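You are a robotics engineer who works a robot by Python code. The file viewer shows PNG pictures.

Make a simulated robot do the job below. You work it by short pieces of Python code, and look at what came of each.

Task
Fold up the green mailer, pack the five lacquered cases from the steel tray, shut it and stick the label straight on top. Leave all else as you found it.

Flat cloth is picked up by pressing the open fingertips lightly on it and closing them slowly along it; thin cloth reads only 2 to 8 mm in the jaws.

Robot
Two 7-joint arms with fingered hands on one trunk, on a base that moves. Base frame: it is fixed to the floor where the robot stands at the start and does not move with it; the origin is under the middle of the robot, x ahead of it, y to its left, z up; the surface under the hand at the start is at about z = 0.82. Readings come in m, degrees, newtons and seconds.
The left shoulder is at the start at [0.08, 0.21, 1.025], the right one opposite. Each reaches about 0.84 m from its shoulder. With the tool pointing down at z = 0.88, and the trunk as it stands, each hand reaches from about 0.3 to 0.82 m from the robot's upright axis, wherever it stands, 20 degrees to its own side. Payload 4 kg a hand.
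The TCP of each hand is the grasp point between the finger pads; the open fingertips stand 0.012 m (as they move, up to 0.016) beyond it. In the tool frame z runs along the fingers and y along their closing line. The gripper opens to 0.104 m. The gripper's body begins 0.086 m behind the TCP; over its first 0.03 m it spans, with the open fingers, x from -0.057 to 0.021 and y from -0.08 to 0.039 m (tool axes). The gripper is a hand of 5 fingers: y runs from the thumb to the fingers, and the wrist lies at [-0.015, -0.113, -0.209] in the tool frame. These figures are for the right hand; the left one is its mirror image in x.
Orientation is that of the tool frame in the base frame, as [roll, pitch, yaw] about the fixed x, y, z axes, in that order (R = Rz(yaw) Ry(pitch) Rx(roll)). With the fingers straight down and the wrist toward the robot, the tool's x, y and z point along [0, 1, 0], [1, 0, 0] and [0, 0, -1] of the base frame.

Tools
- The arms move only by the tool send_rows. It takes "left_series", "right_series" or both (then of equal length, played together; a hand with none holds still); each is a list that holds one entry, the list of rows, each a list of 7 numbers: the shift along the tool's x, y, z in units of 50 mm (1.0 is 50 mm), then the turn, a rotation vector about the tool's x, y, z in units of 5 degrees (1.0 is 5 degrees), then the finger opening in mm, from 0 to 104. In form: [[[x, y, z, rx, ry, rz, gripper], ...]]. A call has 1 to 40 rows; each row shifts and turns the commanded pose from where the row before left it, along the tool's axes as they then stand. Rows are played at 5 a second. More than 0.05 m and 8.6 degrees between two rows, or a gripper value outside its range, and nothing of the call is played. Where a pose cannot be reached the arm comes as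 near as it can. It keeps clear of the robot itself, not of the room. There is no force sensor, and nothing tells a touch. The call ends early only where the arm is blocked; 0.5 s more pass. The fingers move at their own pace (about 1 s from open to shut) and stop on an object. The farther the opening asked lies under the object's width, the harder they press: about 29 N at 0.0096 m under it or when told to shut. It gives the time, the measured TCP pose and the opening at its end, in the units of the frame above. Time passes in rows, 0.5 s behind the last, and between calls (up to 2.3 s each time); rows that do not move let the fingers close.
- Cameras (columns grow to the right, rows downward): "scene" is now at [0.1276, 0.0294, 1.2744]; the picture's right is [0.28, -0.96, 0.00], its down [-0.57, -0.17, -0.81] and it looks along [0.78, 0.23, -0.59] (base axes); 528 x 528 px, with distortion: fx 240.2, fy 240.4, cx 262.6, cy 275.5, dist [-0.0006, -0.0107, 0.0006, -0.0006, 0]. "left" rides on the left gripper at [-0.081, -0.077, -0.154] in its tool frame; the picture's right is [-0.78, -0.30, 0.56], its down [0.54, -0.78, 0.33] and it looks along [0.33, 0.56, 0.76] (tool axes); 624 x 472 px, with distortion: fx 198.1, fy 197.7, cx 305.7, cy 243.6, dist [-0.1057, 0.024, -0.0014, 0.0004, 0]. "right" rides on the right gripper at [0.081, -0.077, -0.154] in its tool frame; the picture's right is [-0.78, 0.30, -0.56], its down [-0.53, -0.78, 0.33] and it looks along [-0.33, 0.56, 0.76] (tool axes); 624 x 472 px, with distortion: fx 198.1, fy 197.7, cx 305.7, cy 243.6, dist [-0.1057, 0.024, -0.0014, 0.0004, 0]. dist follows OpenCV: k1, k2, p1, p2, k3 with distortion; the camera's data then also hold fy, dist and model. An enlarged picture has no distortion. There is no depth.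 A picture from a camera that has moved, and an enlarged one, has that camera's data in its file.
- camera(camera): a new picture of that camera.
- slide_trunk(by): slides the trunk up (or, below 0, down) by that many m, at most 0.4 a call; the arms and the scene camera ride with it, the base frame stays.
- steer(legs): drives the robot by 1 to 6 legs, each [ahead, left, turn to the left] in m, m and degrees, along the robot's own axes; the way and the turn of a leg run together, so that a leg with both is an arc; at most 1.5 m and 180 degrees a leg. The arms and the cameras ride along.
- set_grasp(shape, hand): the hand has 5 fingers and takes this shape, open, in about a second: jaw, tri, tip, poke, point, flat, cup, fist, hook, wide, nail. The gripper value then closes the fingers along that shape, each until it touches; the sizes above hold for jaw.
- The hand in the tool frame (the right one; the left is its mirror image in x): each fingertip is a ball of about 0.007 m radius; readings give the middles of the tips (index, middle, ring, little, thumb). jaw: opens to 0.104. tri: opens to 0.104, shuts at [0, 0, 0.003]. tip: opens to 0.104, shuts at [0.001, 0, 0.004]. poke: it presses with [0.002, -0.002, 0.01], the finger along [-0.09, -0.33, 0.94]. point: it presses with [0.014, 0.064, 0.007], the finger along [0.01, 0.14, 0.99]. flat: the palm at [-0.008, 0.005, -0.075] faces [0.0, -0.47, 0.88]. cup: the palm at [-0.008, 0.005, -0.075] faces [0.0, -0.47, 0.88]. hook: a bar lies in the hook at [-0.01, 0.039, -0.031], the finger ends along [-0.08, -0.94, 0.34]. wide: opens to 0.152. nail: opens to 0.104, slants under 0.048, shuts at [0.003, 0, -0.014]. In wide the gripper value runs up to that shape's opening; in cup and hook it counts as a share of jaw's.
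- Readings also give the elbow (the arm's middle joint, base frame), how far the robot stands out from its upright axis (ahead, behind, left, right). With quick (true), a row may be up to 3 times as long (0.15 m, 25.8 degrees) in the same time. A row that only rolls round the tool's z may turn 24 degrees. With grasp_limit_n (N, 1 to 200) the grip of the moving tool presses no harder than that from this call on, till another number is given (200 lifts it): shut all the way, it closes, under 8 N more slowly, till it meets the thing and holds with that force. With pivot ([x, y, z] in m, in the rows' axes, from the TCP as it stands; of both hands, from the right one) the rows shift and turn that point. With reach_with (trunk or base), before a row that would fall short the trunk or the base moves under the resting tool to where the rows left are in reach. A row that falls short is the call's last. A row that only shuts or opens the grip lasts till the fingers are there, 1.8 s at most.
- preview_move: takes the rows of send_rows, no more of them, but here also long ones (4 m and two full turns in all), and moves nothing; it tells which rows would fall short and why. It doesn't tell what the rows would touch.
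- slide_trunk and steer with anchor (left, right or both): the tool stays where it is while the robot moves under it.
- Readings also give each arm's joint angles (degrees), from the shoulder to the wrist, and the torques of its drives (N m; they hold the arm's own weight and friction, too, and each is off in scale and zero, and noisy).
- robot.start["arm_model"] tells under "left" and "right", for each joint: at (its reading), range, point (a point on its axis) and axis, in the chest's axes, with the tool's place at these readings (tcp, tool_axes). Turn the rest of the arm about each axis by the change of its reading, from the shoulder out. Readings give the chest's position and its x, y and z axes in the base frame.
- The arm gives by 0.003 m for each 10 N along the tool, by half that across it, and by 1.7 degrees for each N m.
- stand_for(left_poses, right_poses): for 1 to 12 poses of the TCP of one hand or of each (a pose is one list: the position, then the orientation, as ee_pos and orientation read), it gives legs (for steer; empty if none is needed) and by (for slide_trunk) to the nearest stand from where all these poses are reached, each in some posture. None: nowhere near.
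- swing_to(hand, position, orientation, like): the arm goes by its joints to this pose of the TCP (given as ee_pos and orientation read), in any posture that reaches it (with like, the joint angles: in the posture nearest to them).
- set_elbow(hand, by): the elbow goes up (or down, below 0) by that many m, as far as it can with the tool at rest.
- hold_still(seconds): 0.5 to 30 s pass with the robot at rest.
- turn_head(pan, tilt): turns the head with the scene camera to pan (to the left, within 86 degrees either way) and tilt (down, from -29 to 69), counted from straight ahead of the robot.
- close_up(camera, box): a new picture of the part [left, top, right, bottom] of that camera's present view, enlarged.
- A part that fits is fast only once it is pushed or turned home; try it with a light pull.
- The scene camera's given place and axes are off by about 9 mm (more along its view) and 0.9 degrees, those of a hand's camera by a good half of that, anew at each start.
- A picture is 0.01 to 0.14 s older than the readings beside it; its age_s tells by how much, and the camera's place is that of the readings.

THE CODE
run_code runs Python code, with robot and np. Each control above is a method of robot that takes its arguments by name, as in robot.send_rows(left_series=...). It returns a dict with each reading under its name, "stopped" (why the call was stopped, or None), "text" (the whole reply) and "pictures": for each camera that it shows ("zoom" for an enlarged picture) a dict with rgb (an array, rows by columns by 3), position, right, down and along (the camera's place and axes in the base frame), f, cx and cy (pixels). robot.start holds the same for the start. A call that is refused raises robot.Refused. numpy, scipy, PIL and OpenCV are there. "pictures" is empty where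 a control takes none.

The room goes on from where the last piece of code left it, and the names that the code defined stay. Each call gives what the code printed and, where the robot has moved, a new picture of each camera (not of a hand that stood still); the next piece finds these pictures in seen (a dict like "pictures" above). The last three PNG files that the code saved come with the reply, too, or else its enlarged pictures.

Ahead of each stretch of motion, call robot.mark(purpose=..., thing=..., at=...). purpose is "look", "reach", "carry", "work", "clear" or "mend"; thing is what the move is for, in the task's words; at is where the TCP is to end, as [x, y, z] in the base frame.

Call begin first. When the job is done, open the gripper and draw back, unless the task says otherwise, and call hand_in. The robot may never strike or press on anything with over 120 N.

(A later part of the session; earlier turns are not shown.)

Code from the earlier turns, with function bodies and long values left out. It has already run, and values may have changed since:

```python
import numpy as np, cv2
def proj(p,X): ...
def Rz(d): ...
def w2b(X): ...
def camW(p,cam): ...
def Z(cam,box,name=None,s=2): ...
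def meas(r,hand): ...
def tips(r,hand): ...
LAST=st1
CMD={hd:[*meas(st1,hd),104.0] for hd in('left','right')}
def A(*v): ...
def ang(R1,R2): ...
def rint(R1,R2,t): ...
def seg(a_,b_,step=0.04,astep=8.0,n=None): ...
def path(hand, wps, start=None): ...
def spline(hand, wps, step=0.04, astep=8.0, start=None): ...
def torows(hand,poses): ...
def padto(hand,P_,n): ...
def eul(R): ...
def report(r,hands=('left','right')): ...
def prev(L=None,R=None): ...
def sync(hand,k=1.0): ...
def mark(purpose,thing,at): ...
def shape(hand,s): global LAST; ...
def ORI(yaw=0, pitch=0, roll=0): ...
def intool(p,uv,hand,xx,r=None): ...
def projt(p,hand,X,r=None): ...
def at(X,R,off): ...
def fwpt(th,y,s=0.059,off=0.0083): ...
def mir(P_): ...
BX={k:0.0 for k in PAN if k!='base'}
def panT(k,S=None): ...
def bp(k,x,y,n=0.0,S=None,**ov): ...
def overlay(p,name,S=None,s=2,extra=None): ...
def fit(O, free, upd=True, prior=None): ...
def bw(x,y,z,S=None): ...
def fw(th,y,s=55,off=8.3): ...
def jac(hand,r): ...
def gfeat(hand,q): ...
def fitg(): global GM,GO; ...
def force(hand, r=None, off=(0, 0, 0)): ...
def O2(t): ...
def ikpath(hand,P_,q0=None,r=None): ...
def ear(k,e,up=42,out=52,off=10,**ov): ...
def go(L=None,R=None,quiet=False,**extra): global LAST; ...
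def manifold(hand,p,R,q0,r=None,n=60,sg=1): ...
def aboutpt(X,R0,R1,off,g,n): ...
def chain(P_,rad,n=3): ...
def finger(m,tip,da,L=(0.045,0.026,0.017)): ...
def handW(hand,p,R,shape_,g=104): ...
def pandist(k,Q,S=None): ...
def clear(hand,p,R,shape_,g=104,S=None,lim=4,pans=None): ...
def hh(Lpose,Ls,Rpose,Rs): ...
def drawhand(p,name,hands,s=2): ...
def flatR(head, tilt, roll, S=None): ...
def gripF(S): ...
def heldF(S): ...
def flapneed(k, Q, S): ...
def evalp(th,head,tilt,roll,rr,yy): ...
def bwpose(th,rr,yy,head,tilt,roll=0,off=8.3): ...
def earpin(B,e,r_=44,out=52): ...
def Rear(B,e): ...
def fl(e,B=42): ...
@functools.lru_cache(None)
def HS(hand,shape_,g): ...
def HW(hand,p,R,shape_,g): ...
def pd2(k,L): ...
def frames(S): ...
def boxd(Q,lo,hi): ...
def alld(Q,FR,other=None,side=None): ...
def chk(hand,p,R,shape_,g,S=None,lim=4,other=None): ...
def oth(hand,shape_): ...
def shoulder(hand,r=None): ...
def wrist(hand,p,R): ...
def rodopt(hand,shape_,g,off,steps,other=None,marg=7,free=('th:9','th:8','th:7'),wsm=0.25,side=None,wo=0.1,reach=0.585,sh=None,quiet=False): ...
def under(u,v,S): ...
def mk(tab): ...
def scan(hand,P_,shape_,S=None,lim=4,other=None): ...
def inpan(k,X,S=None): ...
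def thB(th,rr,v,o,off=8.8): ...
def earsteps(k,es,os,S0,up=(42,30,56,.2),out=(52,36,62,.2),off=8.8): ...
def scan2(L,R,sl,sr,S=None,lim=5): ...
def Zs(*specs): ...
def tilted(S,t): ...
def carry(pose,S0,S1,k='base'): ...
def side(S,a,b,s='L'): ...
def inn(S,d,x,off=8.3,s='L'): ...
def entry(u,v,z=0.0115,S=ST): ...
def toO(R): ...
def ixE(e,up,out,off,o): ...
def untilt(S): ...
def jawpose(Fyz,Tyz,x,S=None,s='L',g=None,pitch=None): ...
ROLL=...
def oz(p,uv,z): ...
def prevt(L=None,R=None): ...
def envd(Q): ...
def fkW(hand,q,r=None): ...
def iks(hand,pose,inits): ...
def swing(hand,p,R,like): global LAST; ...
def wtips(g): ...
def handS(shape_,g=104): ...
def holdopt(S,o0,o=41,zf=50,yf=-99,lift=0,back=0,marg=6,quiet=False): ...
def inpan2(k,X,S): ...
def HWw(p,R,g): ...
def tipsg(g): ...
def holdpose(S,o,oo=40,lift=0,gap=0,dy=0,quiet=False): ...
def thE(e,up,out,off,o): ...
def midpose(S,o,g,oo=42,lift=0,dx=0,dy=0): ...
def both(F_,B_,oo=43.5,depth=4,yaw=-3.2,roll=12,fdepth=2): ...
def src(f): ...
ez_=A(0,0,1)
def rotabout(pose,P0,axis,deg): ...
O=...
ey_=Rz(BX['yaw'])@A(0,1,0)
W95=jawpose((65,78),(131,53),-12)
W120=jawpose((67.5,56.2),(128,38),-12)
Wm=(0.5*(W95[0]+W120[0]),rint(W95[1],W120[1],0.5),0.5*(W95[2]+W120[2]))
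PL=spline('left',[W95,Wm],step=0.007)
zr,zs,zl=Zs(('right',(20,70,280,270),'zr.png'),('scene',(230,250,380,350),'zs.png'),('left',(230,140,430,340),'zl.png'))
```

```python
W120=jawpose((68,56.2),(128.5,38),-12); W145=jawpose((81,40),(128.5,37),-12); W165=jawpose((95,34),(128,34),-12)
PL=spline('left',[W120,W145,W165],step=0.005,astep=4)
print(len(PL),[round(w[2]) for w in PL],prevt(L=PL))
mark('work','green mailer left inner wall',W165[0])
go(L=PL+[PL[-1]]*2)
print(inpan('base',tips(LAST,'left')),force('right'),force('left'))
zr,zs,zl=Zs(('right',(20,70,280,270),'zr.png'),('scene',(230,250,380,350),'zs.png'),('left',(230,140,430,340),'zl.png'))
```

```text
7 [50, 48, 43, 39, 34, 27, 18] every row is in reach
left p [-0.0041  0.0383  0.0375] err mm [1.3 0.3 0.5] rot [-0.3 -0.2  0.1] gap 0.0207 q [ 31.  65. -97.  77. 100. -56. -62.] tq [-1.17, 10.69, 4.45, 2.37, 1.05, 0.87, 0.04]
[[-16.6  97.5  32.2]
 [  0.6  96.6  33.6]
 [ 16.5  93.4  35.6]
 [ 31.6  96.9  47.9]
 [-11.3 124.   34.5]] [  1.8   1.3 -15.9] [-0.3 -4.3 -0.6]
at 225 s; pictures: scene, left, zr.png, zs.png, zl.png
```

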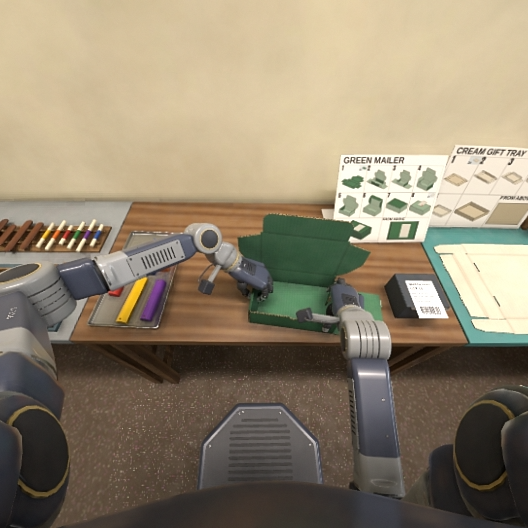

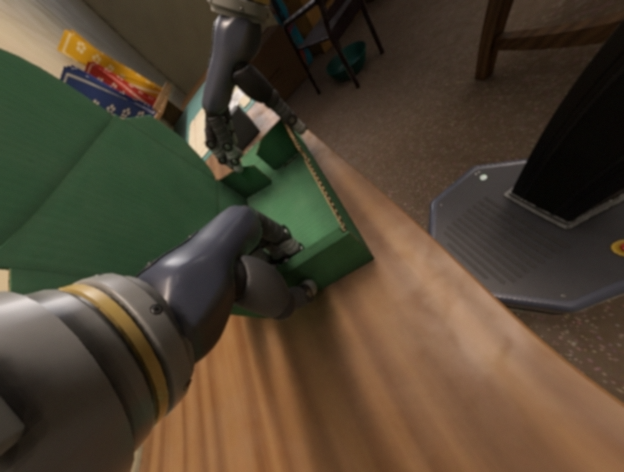

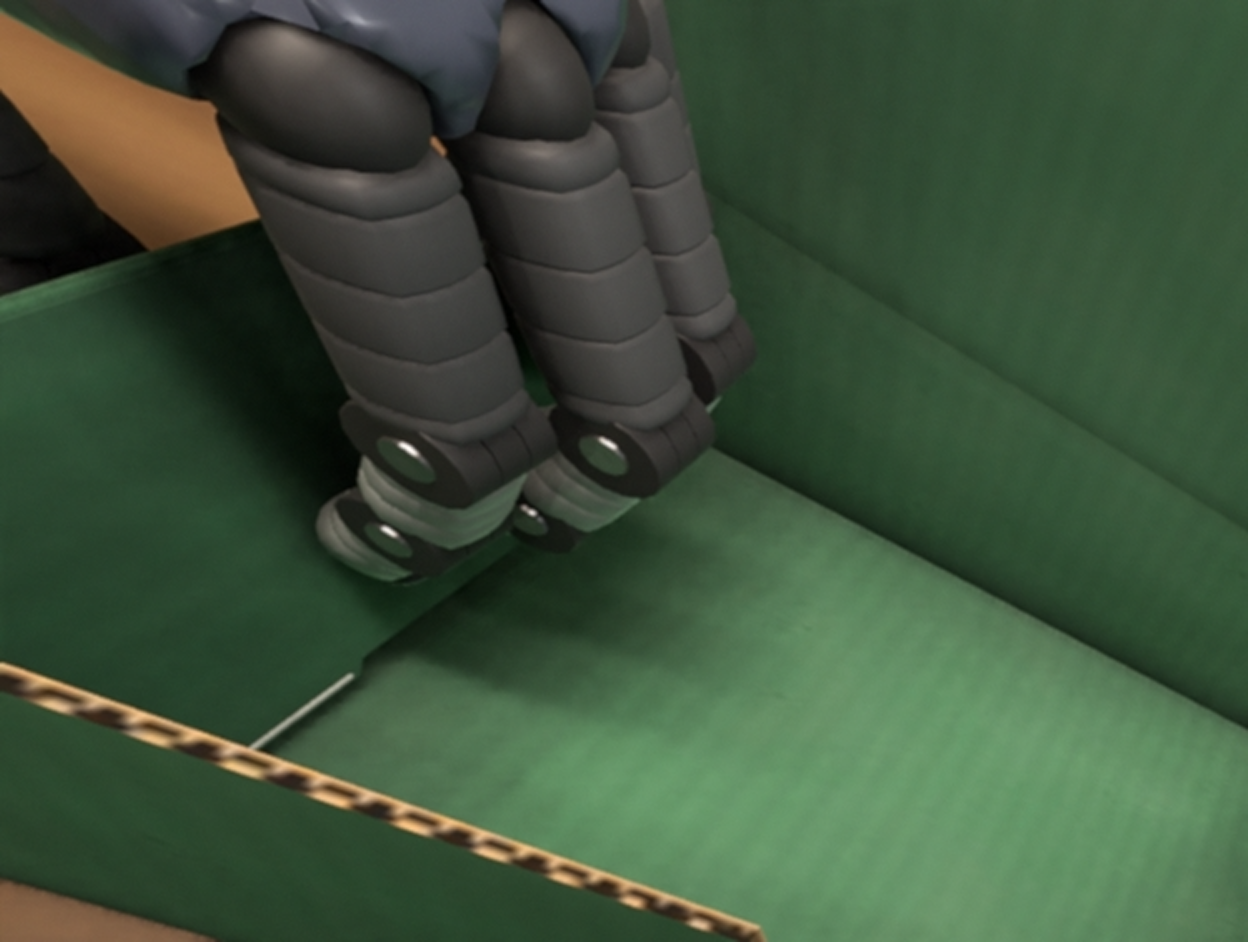

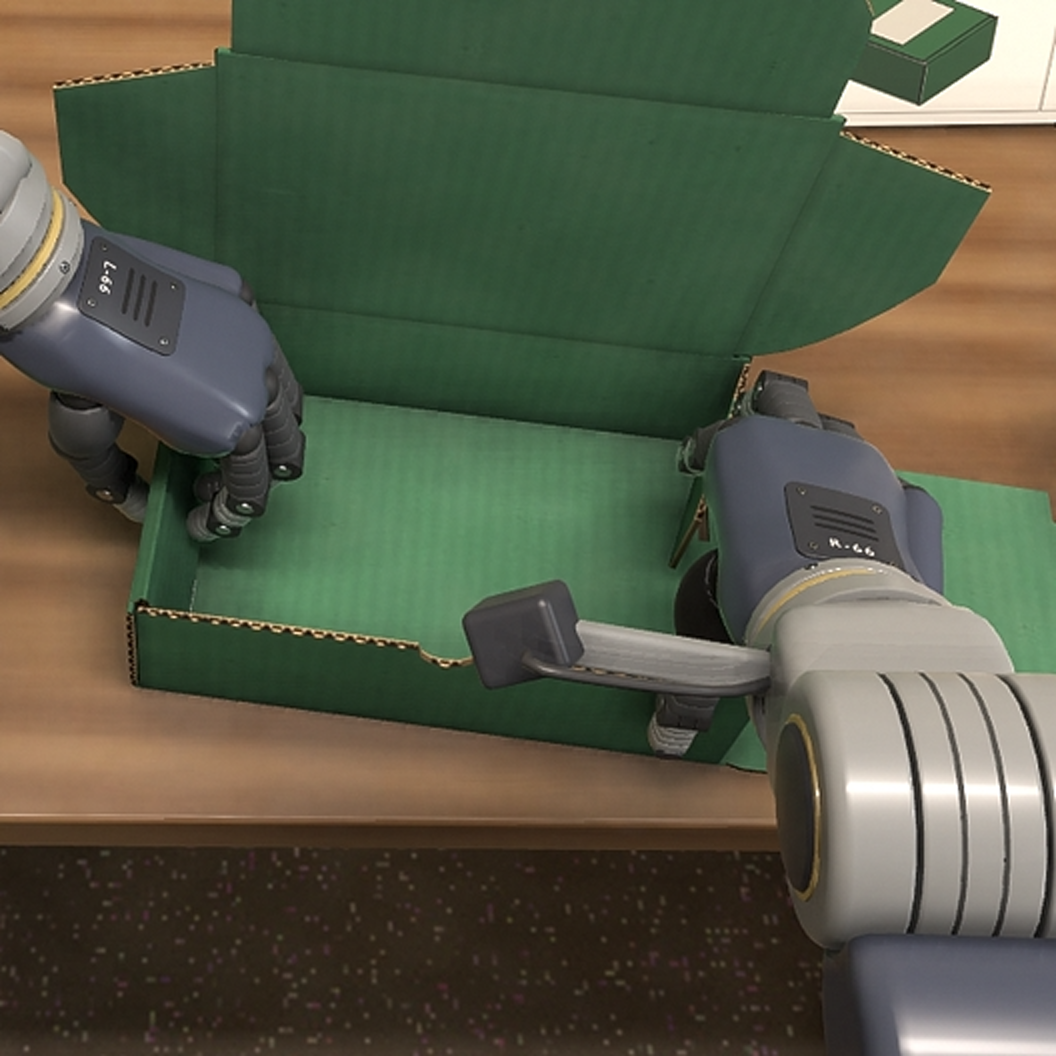

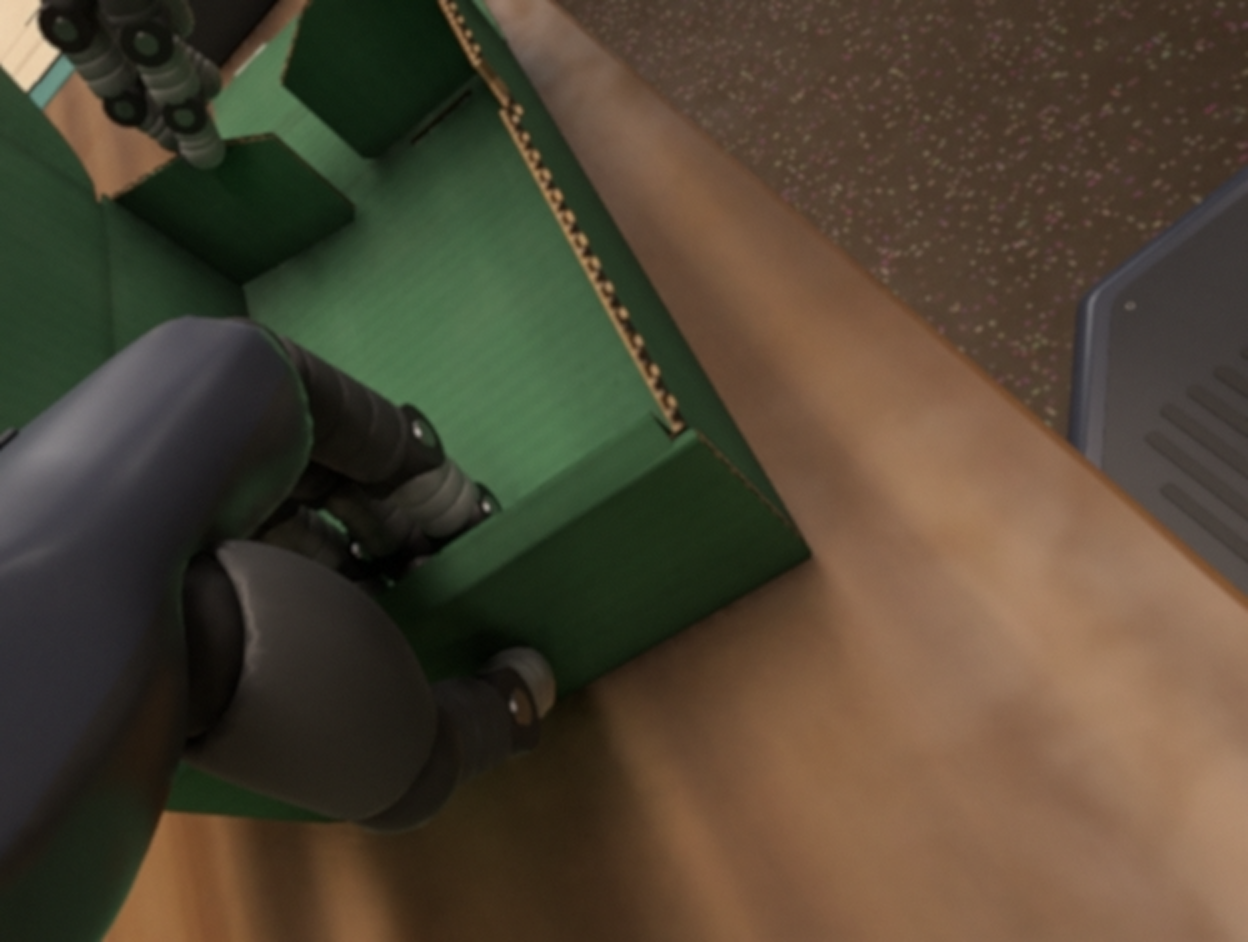

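```python
WE=jawpose((103.4,33),(126,33),-12,g=0)
print(inpan('base',WE[0]),inpan('base',CMD['left'][0]))
PL=path('left',[(WE[0],WE[1],0,None,3)])
PL=PL+[PL[-1]]*4
mark('work','green mailer left inner wall tabs',WE[0])
go(L=PL)
print(LAST['text'][:300])
print(inpan('base',tips(LAST,'left')),force('right'),force('left'))
zr,zs,zl=Zs(('right',(20,100,240,270),'zr.png'),('scene',(235,265,305,335),'zs.png'),('left',(260,170,400,310),'zl.png'))
```

```text
[-12.  114.2  34. ] [-12. 111.  35.]
left p [-0.0037  0.0419  0.0375] err mm [1.2 0.7 1.5] rot [-0.3 -0.1 -0.2] gap 0.0107 q [ 31.  65. -97.  77. 100. -56. -62.] tq [-0.91, 11.26, 4.59, 1.56, 0.88, 0.82, 0.09]
time: 226.9
left_ee_pos: [0.8063, 0.2992, 0.8575]
left_orientation: [179.7, -0.1, -29.9]
left_finger_gap: 0.0107
left_shape: jaw
left_fingertips: [[-0.0067, 0.0124, 0.004], [0.0111, 0.0116, 0.0026], [0.0273, 0.0133, -0.0012], [0.0428, 0.011, -0.0117], [-0.001, -0.0084, 0.0015]]
left_joint angles: [3
[[-17.6 102.7  31.6]
 [  0.2 103.5  33. ]
 [ 16.4 101.7  36.8]
 [ 31.8 104.1  47.3]
 [-11.9 123.5  34. ]] [ -0.2   0.7 -13.7] [ 0.4 -3.1 -0.3]
at 227 s; pictures: scene, left, zr.png, zs.png, zl.png
```

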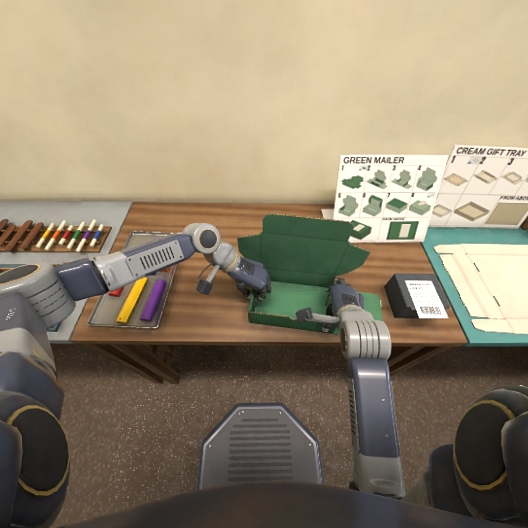

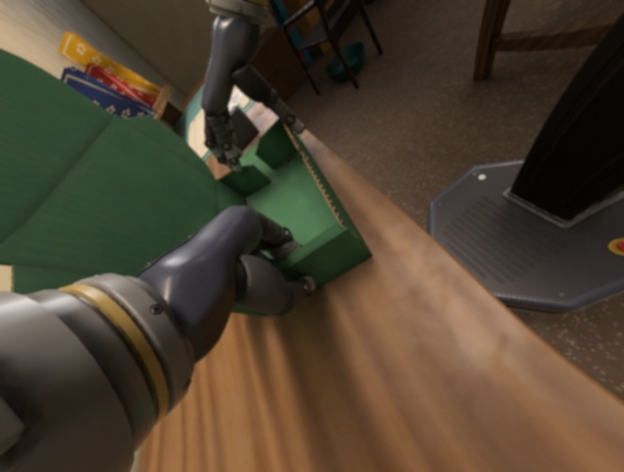

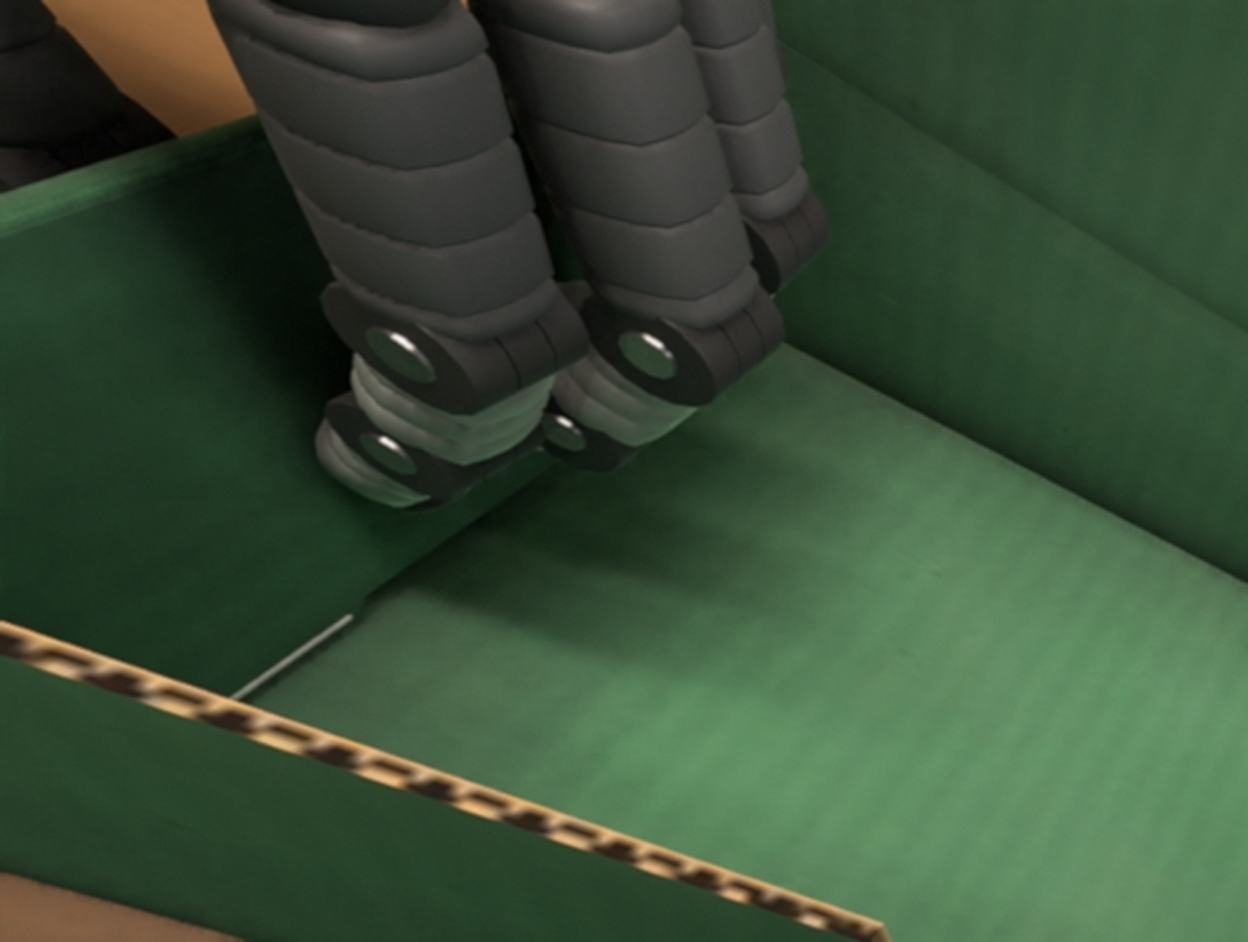

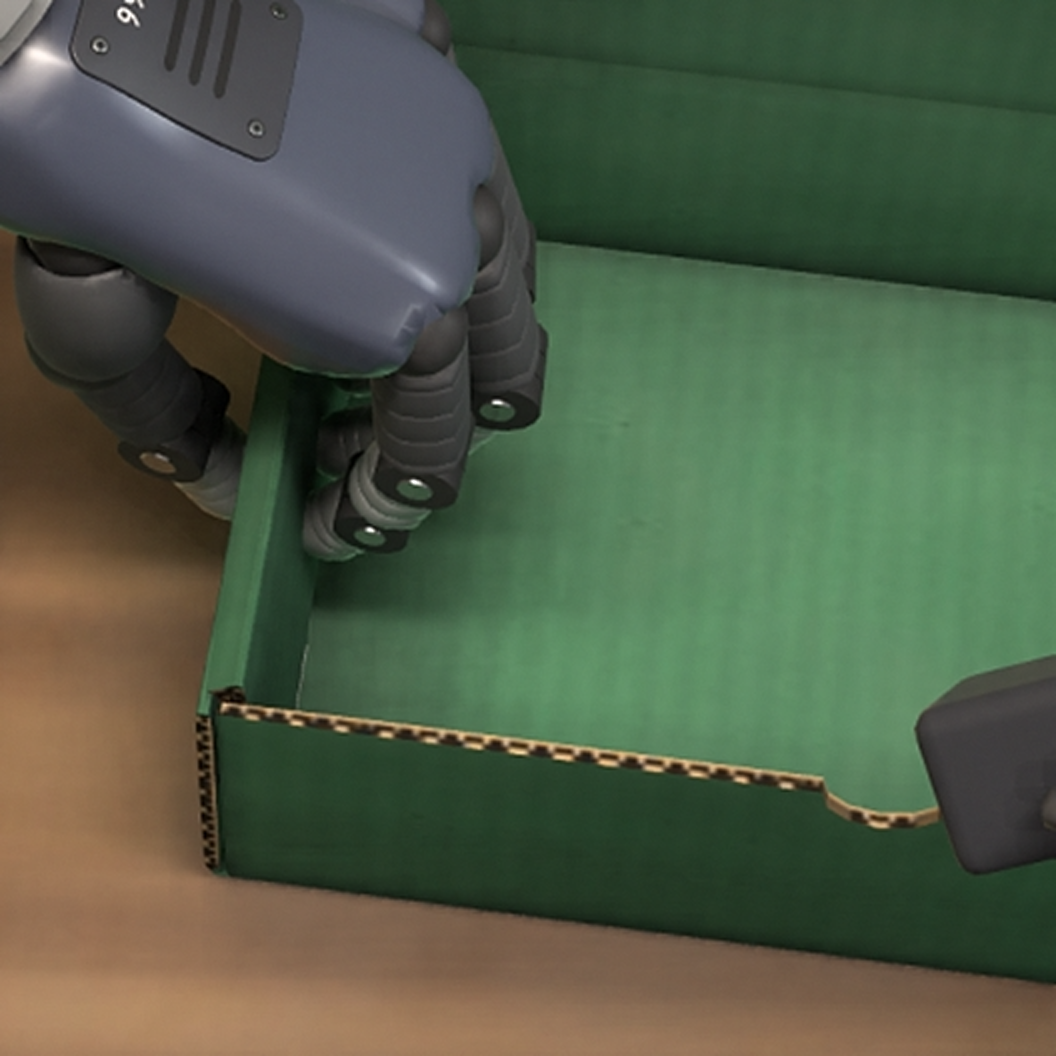

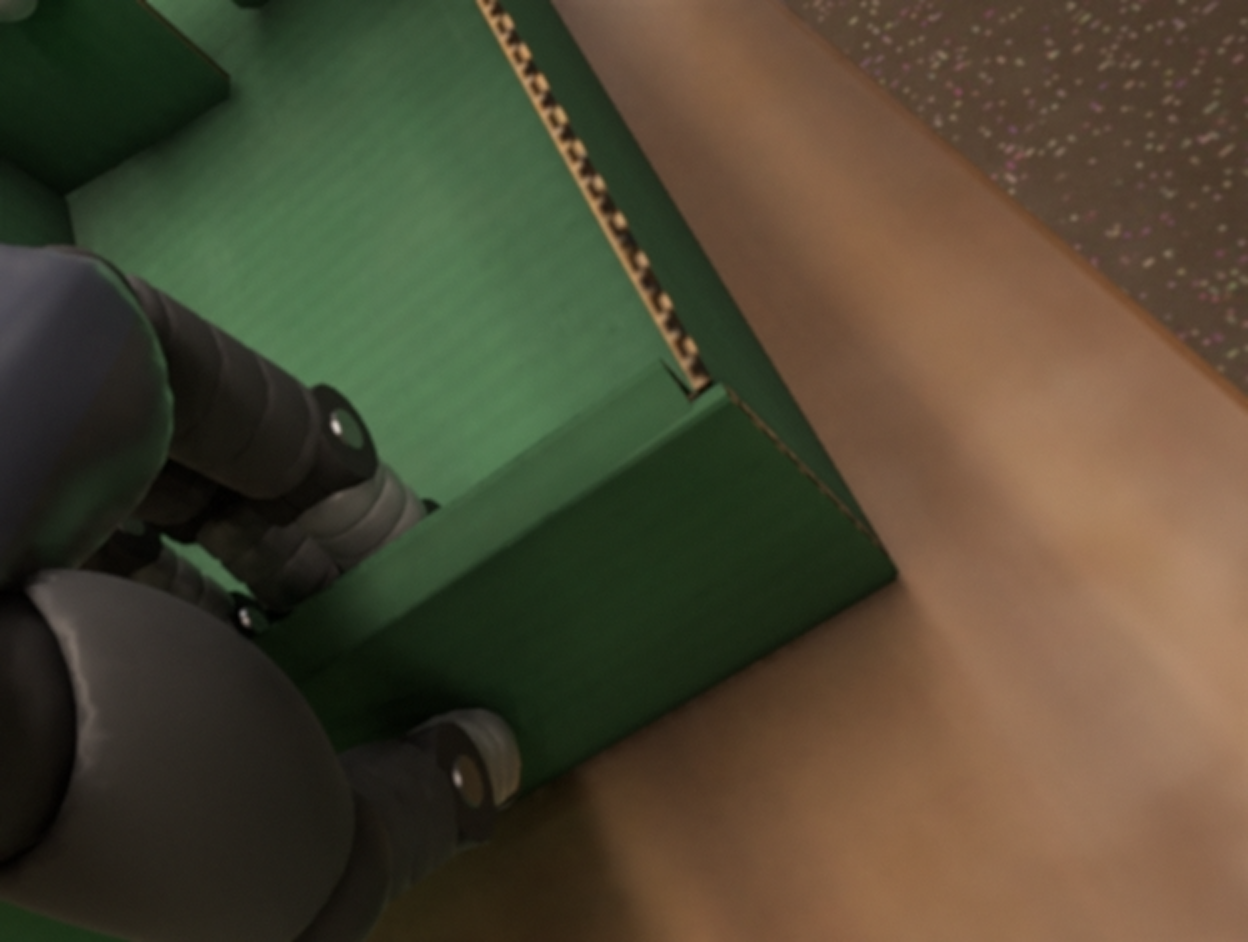

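```python
for z in(0.0035,0.005):
    print(inpan('base',oz(zr,(351,618),z)),inpan('base',oz(zr,(236,697),z)),inpan('base',oz(zs,(305,650),z)),inpan('base',oz(zs,(300,705),z)))
O=[(zr,(351,618),'iL',(-28,263,-1.25)),(zr,(367,598),'iL',(-26,261,-1.25)),(zr,(450,541),'iL',(0,261,-1.25),(10,261,-1.25)),(zs,(302,680),'iL',(-40,263,-1.25),(-30,263,-1.25)),
   (zs,(212,872),'base',(-74.7,117.7)),(zl,(895,576),'base',(-75.5,119,-1.25)),(zs,(205,712),'sL',(-75.5,188)),(zl,(725,388),'sL',(-75.5,188,-1.25)),(zs,(240,690),'iL',(-71.8,194)),(zl,(662,360),'iL',(-71.8,194,-1.25)),(zr,(150,187),'iL',(0,194,-1.25),(10,194,-1.25)),
   (zs,(823,781),'F',(-143,10.5)),(zr,(883,930),'F',(-143,10.5)),(zr,(1000,460),'base',(73.5,0,1.25),(73.5,10,1.25)),(zs,(800,270),'base',(73.5,0,1.25),(73.5,10,1.25))]
fit(O,['x','y','yaw','F','sL','pL','iL'])
print(inpan('base',bp('iL',-40,264)),inpan('base',bp('iL',-40,194)))
overlay(zr,'o1.png'); overlay(zs,'o2.png')
```

```text
[-27.5 108.4   1.5] [-45.4 108.6   1.5] [-27.6 106.8   1.5] [-39.4 106.    1.5]
[-28.2 107.5   3. ] [-46.1 107.7   3. ] [-28.4 106.7   3. ] [-40.1 105.9   3. ]
{'x': -76.8, 'y': -74.0, 'yaw': -38.1, 'F': 147.3, 'sL': 95.4, 'pL': -49.1, 'iL': 110.6} res mm [21.6 21.8  5.7 33.4 11.7 14.6  7.3  7.7 14.7 12.4  9.5 16.6 19.  10.7 28.8]
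[-40.   50.8 101.8] [-40.  115.2  74.3]
at 227 s; pictures: o1.png, o2.png
```

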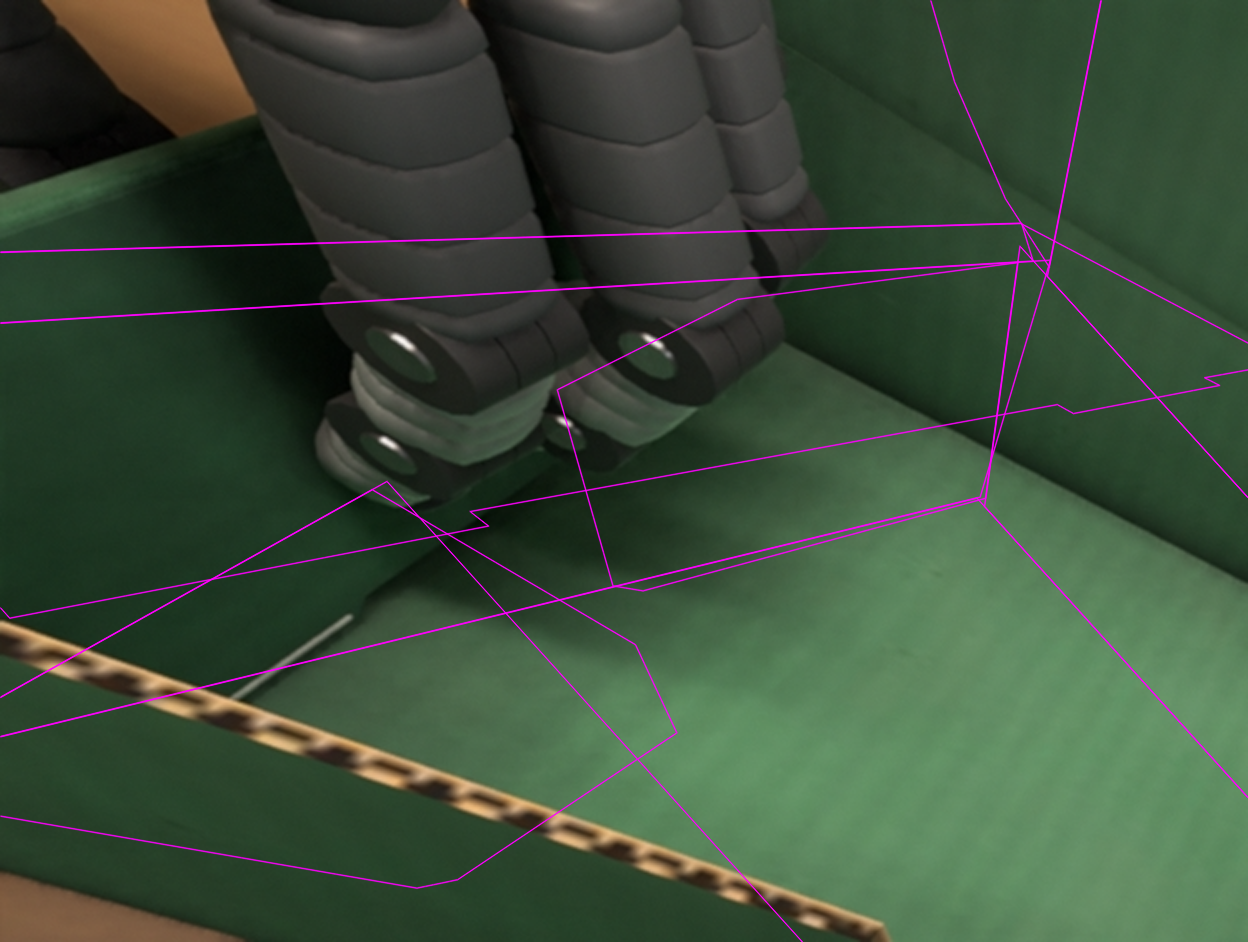

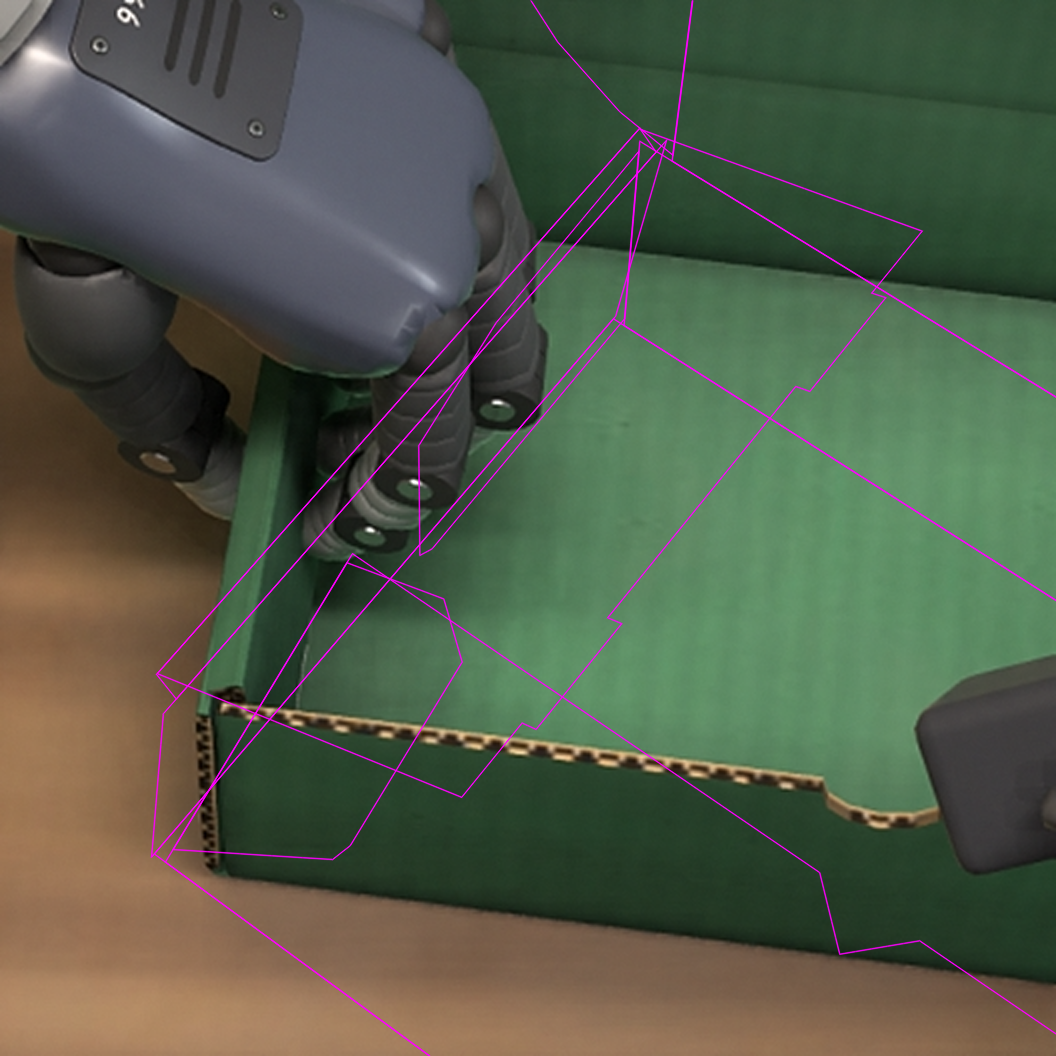

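```python
BX.update(x=-10.2,y=-73.6,yaw=-8.7,F=92,sL=90,pL=75,iL=103,eFL=90,eBL=90)
fit(O,['x','y','yaw','F','sL','pL','iL'])
print(inpan('base',bp('iL',-40,264)),inpan('base',bp('iL',-40,194)))
overlay(zr,'o1.png'); overlay(zs,'o2.png')
```

```text
{'x': -11.2, 'y': -73.8, 'yaw': -8.5, 'F': 91.7, 'sL': 91.2, 'pL': 54.7, 'iL': 121.1} res mm [0.9 1.9 0.1 0.2 0.9 1.9 1.1 2.3 0.6 1.7 0.3 0.7 1.1 1.5 1. ]
[-40.  107.6   3.7] [-40.  111.2  73.6]
at 227 s; pictures: o1.png, o2.png
```

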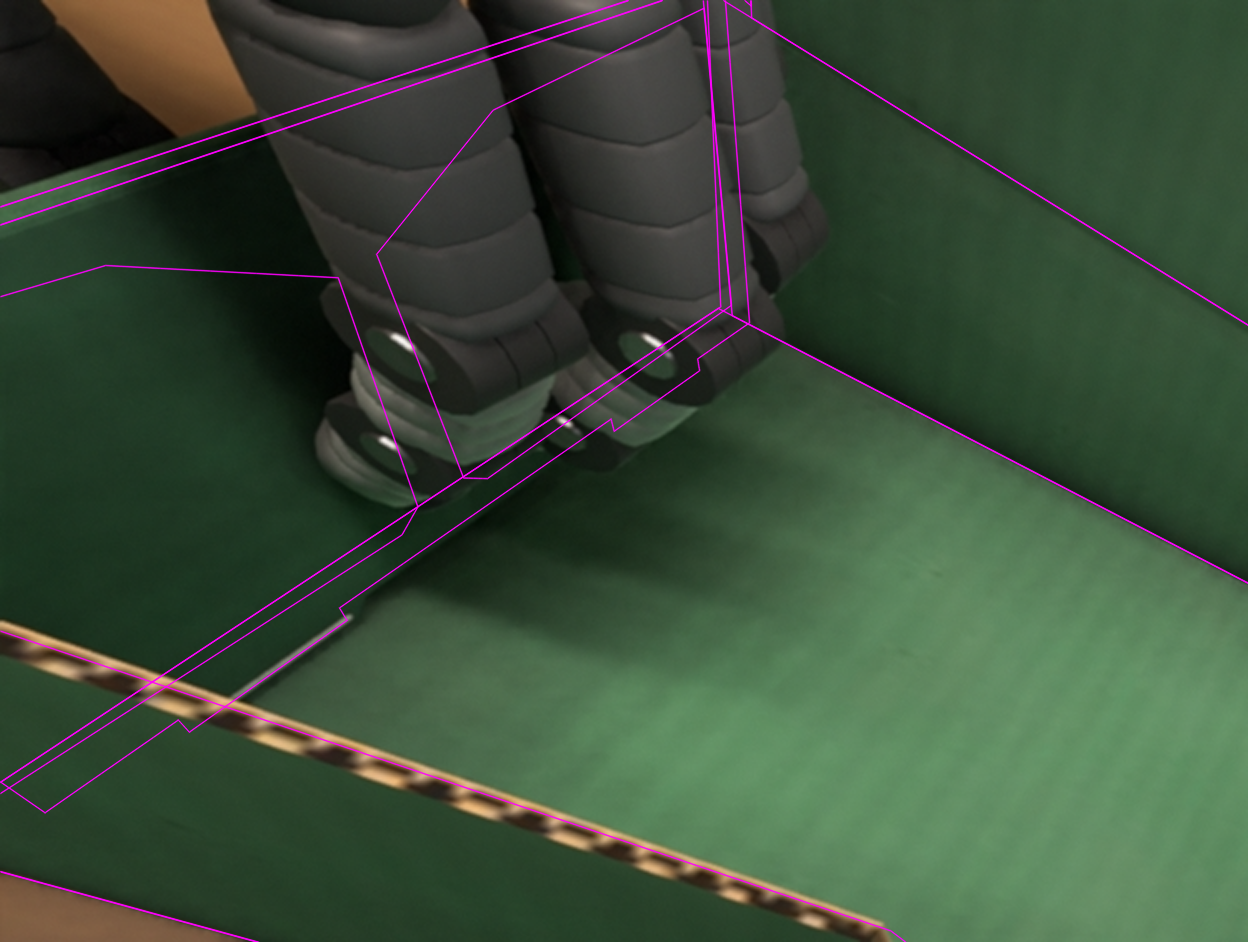

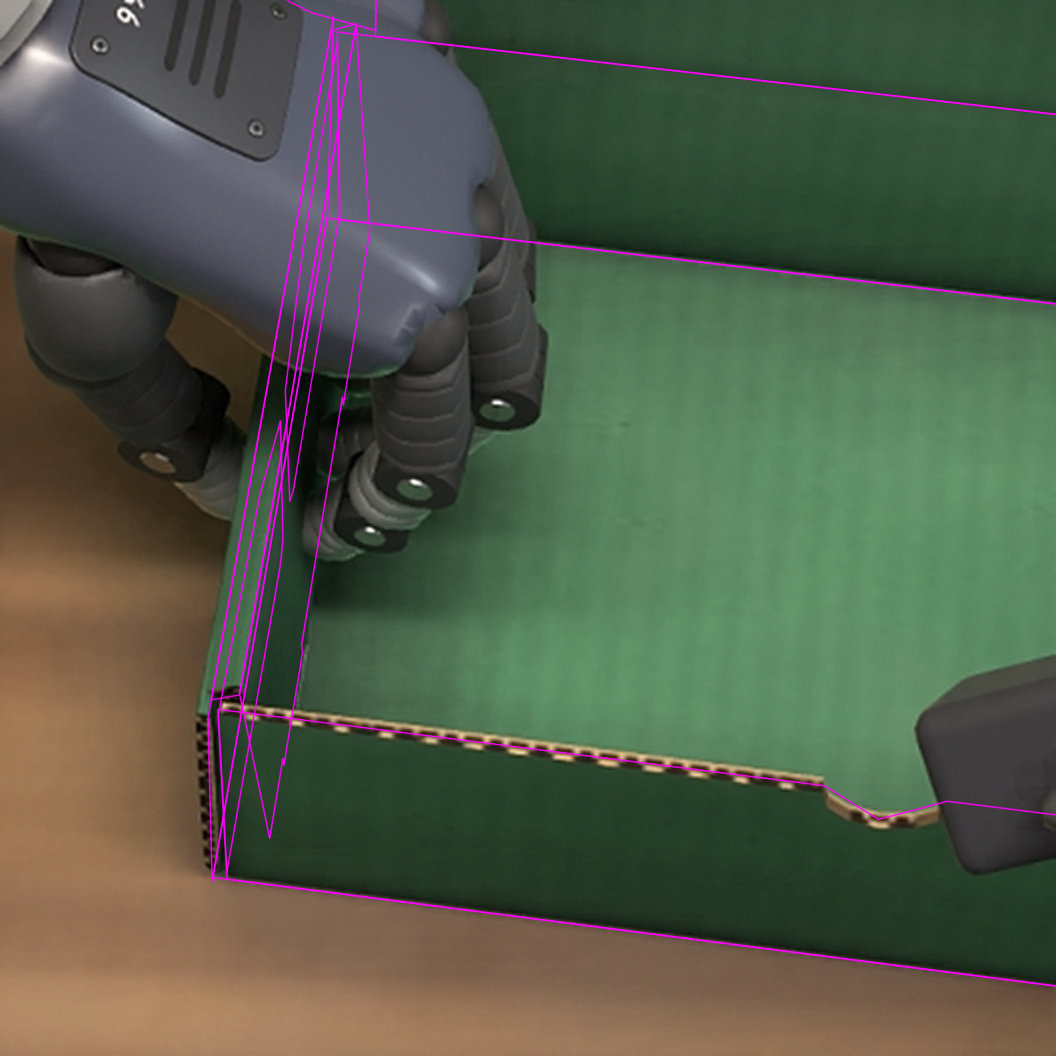

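```python
p=CMD['left'][0]+0.001*ey_-0.009*ez_
PL=path('left',[(p,None,0,None,4)])
mark('work','green mailer left inner wall tabs',p)
go(L=PL)
print(LAST['text'][-400:])
print(inpan('base',tips(LAST,'left')),force('right'),force('left'))
zr,zs,zl=Zs(('right',(20,100,240,270),'zr.png'),('scene',(235,265,305,335),'zs.png'),('left',(260,170,400,310),'zl.png'))
```

```text
left p [-0.0038  0.0429  0.0367] err mm [0.9 0.8 9.7] rot [-0.7 -0.4 -0.2] gap 0.0104 q [ 31.  64. -97.  76. 100. -56. -63.] tq [-1.22, 7.77, 0.5, -0.11, -0.3, 0.5, 0.0]
5, 0.02]
right_elbow: [0.2867, 0.3119, 0.9774]
left joints allow a turn about the tool's z of: [120.0, -210.0]
trunk travel left (down, up): [-0.619, 0.221]
robot x, y, heading: [0.3819, 0.4464, -21.5]
stands out: [0.533, 0.27, 0.438, 0.296]
chest position: [0.3782, 0.4466, 1.2445]
chest axes: [[0.9313, -0.3643, 0.001], [0.3643, 0.9313, -0.0015], [-0.0004, 0.0018, 1.0]]
head pan, tilt: [0.0, 55.0]
[[-17.4 106.3  31.8]
 [  1.  104.8  32.3]
 [ 17.  105.2  36.1]
 [ 32.6 105.4  46.9]
 [-11.  123.7  34.4]] [  0.6   0.4 -11.8] [  0.6  -4.7 -14. ]
at 228 s; pictures: scene, right, zr.png, zs.png, zl.png
```

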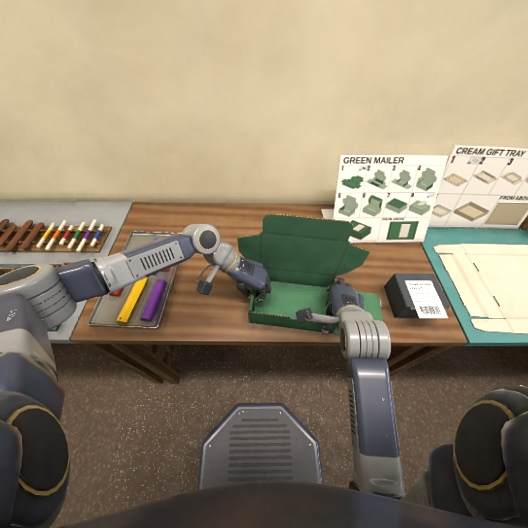

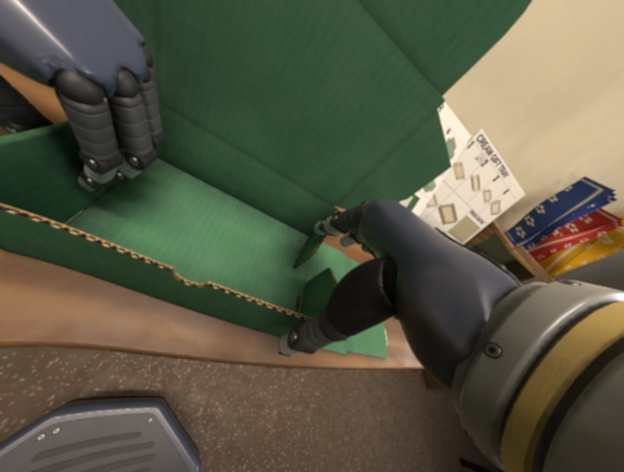

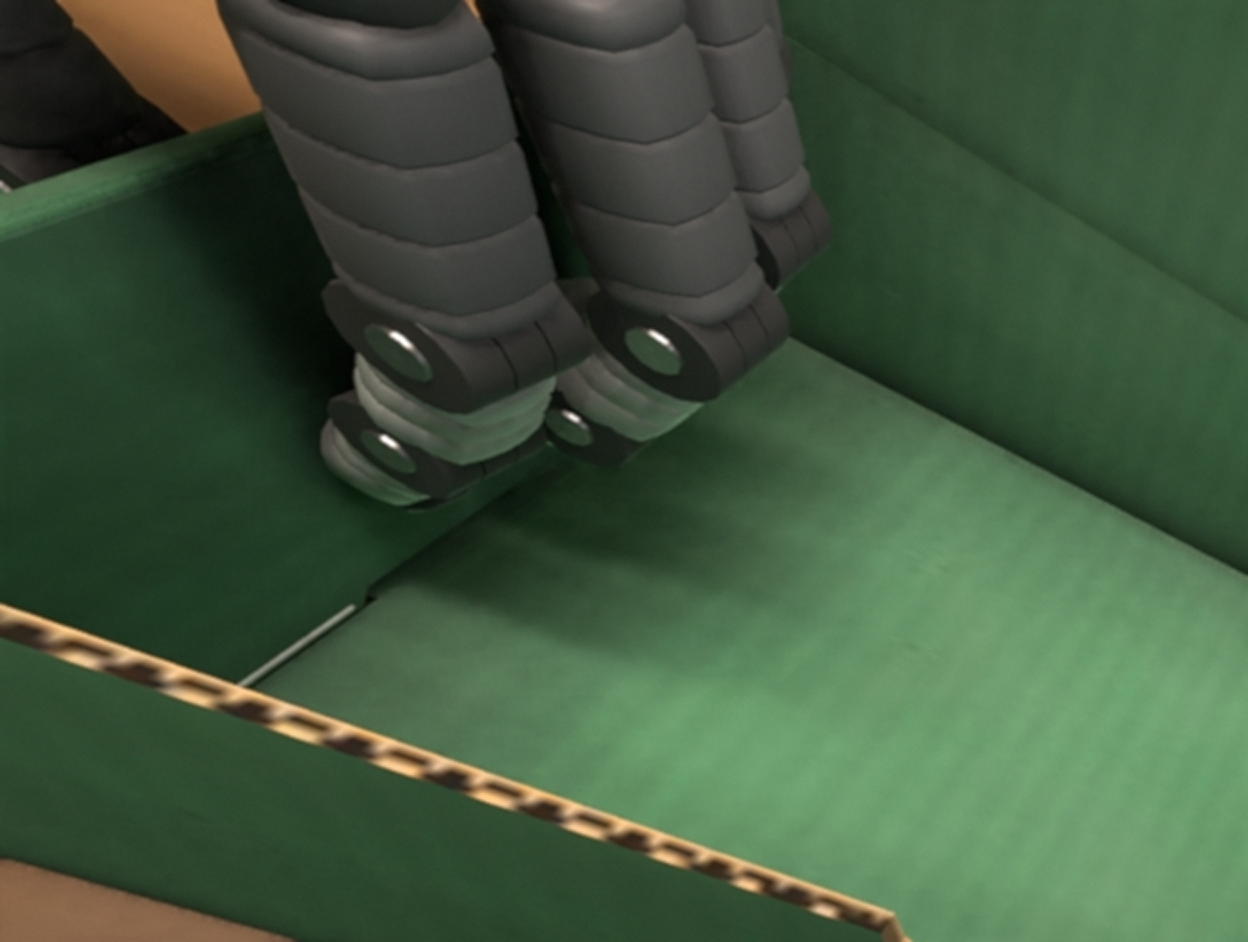

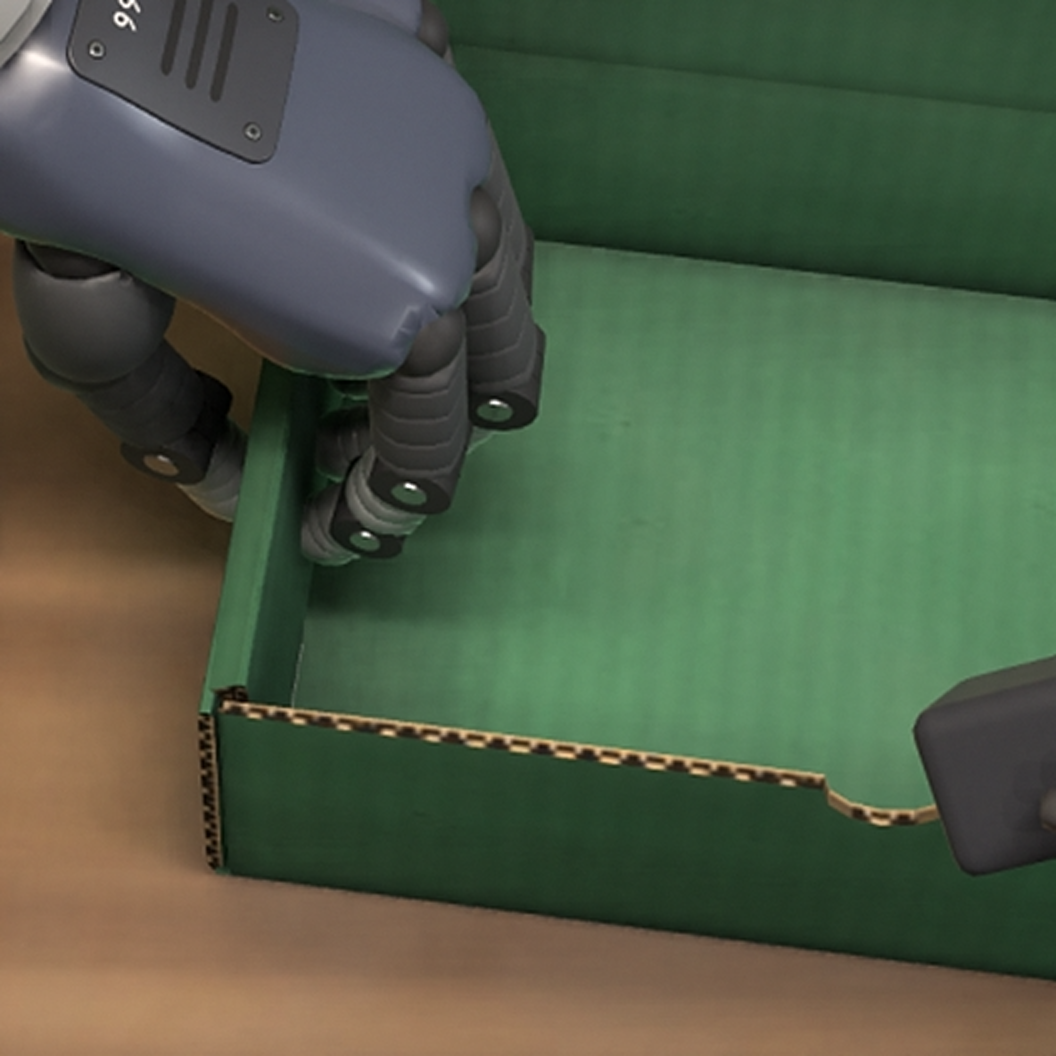

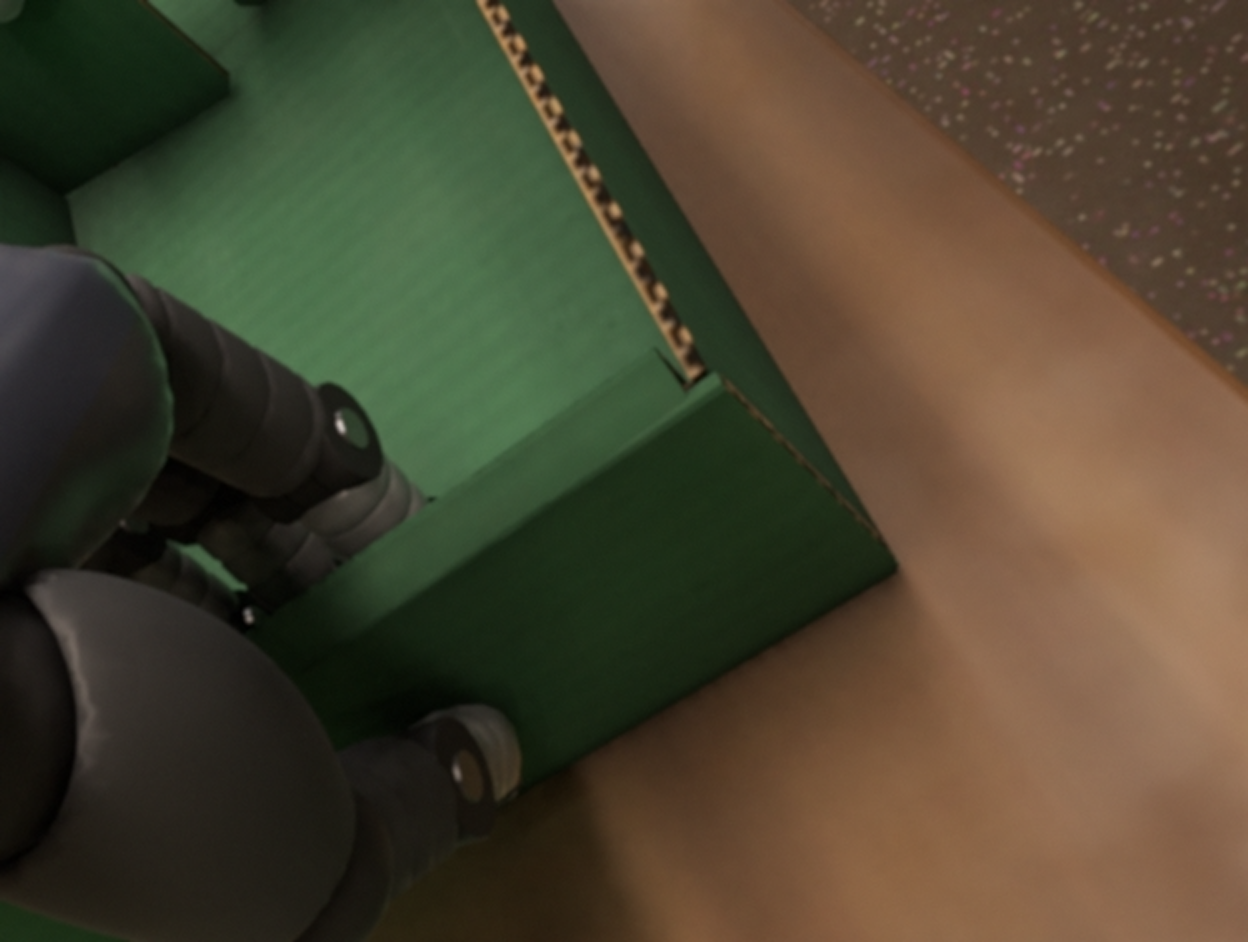

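```python
print(proj(camW(robot.camera(camera='right')['pictures']['right'],'right'),bp('base',-30,112,1.25)))
z2=Z('right',(50,185,130,245),'zr.png')
```

```text
[[ 76.9115 211.044 ]]
at 228 s; pictures: zr.png
```

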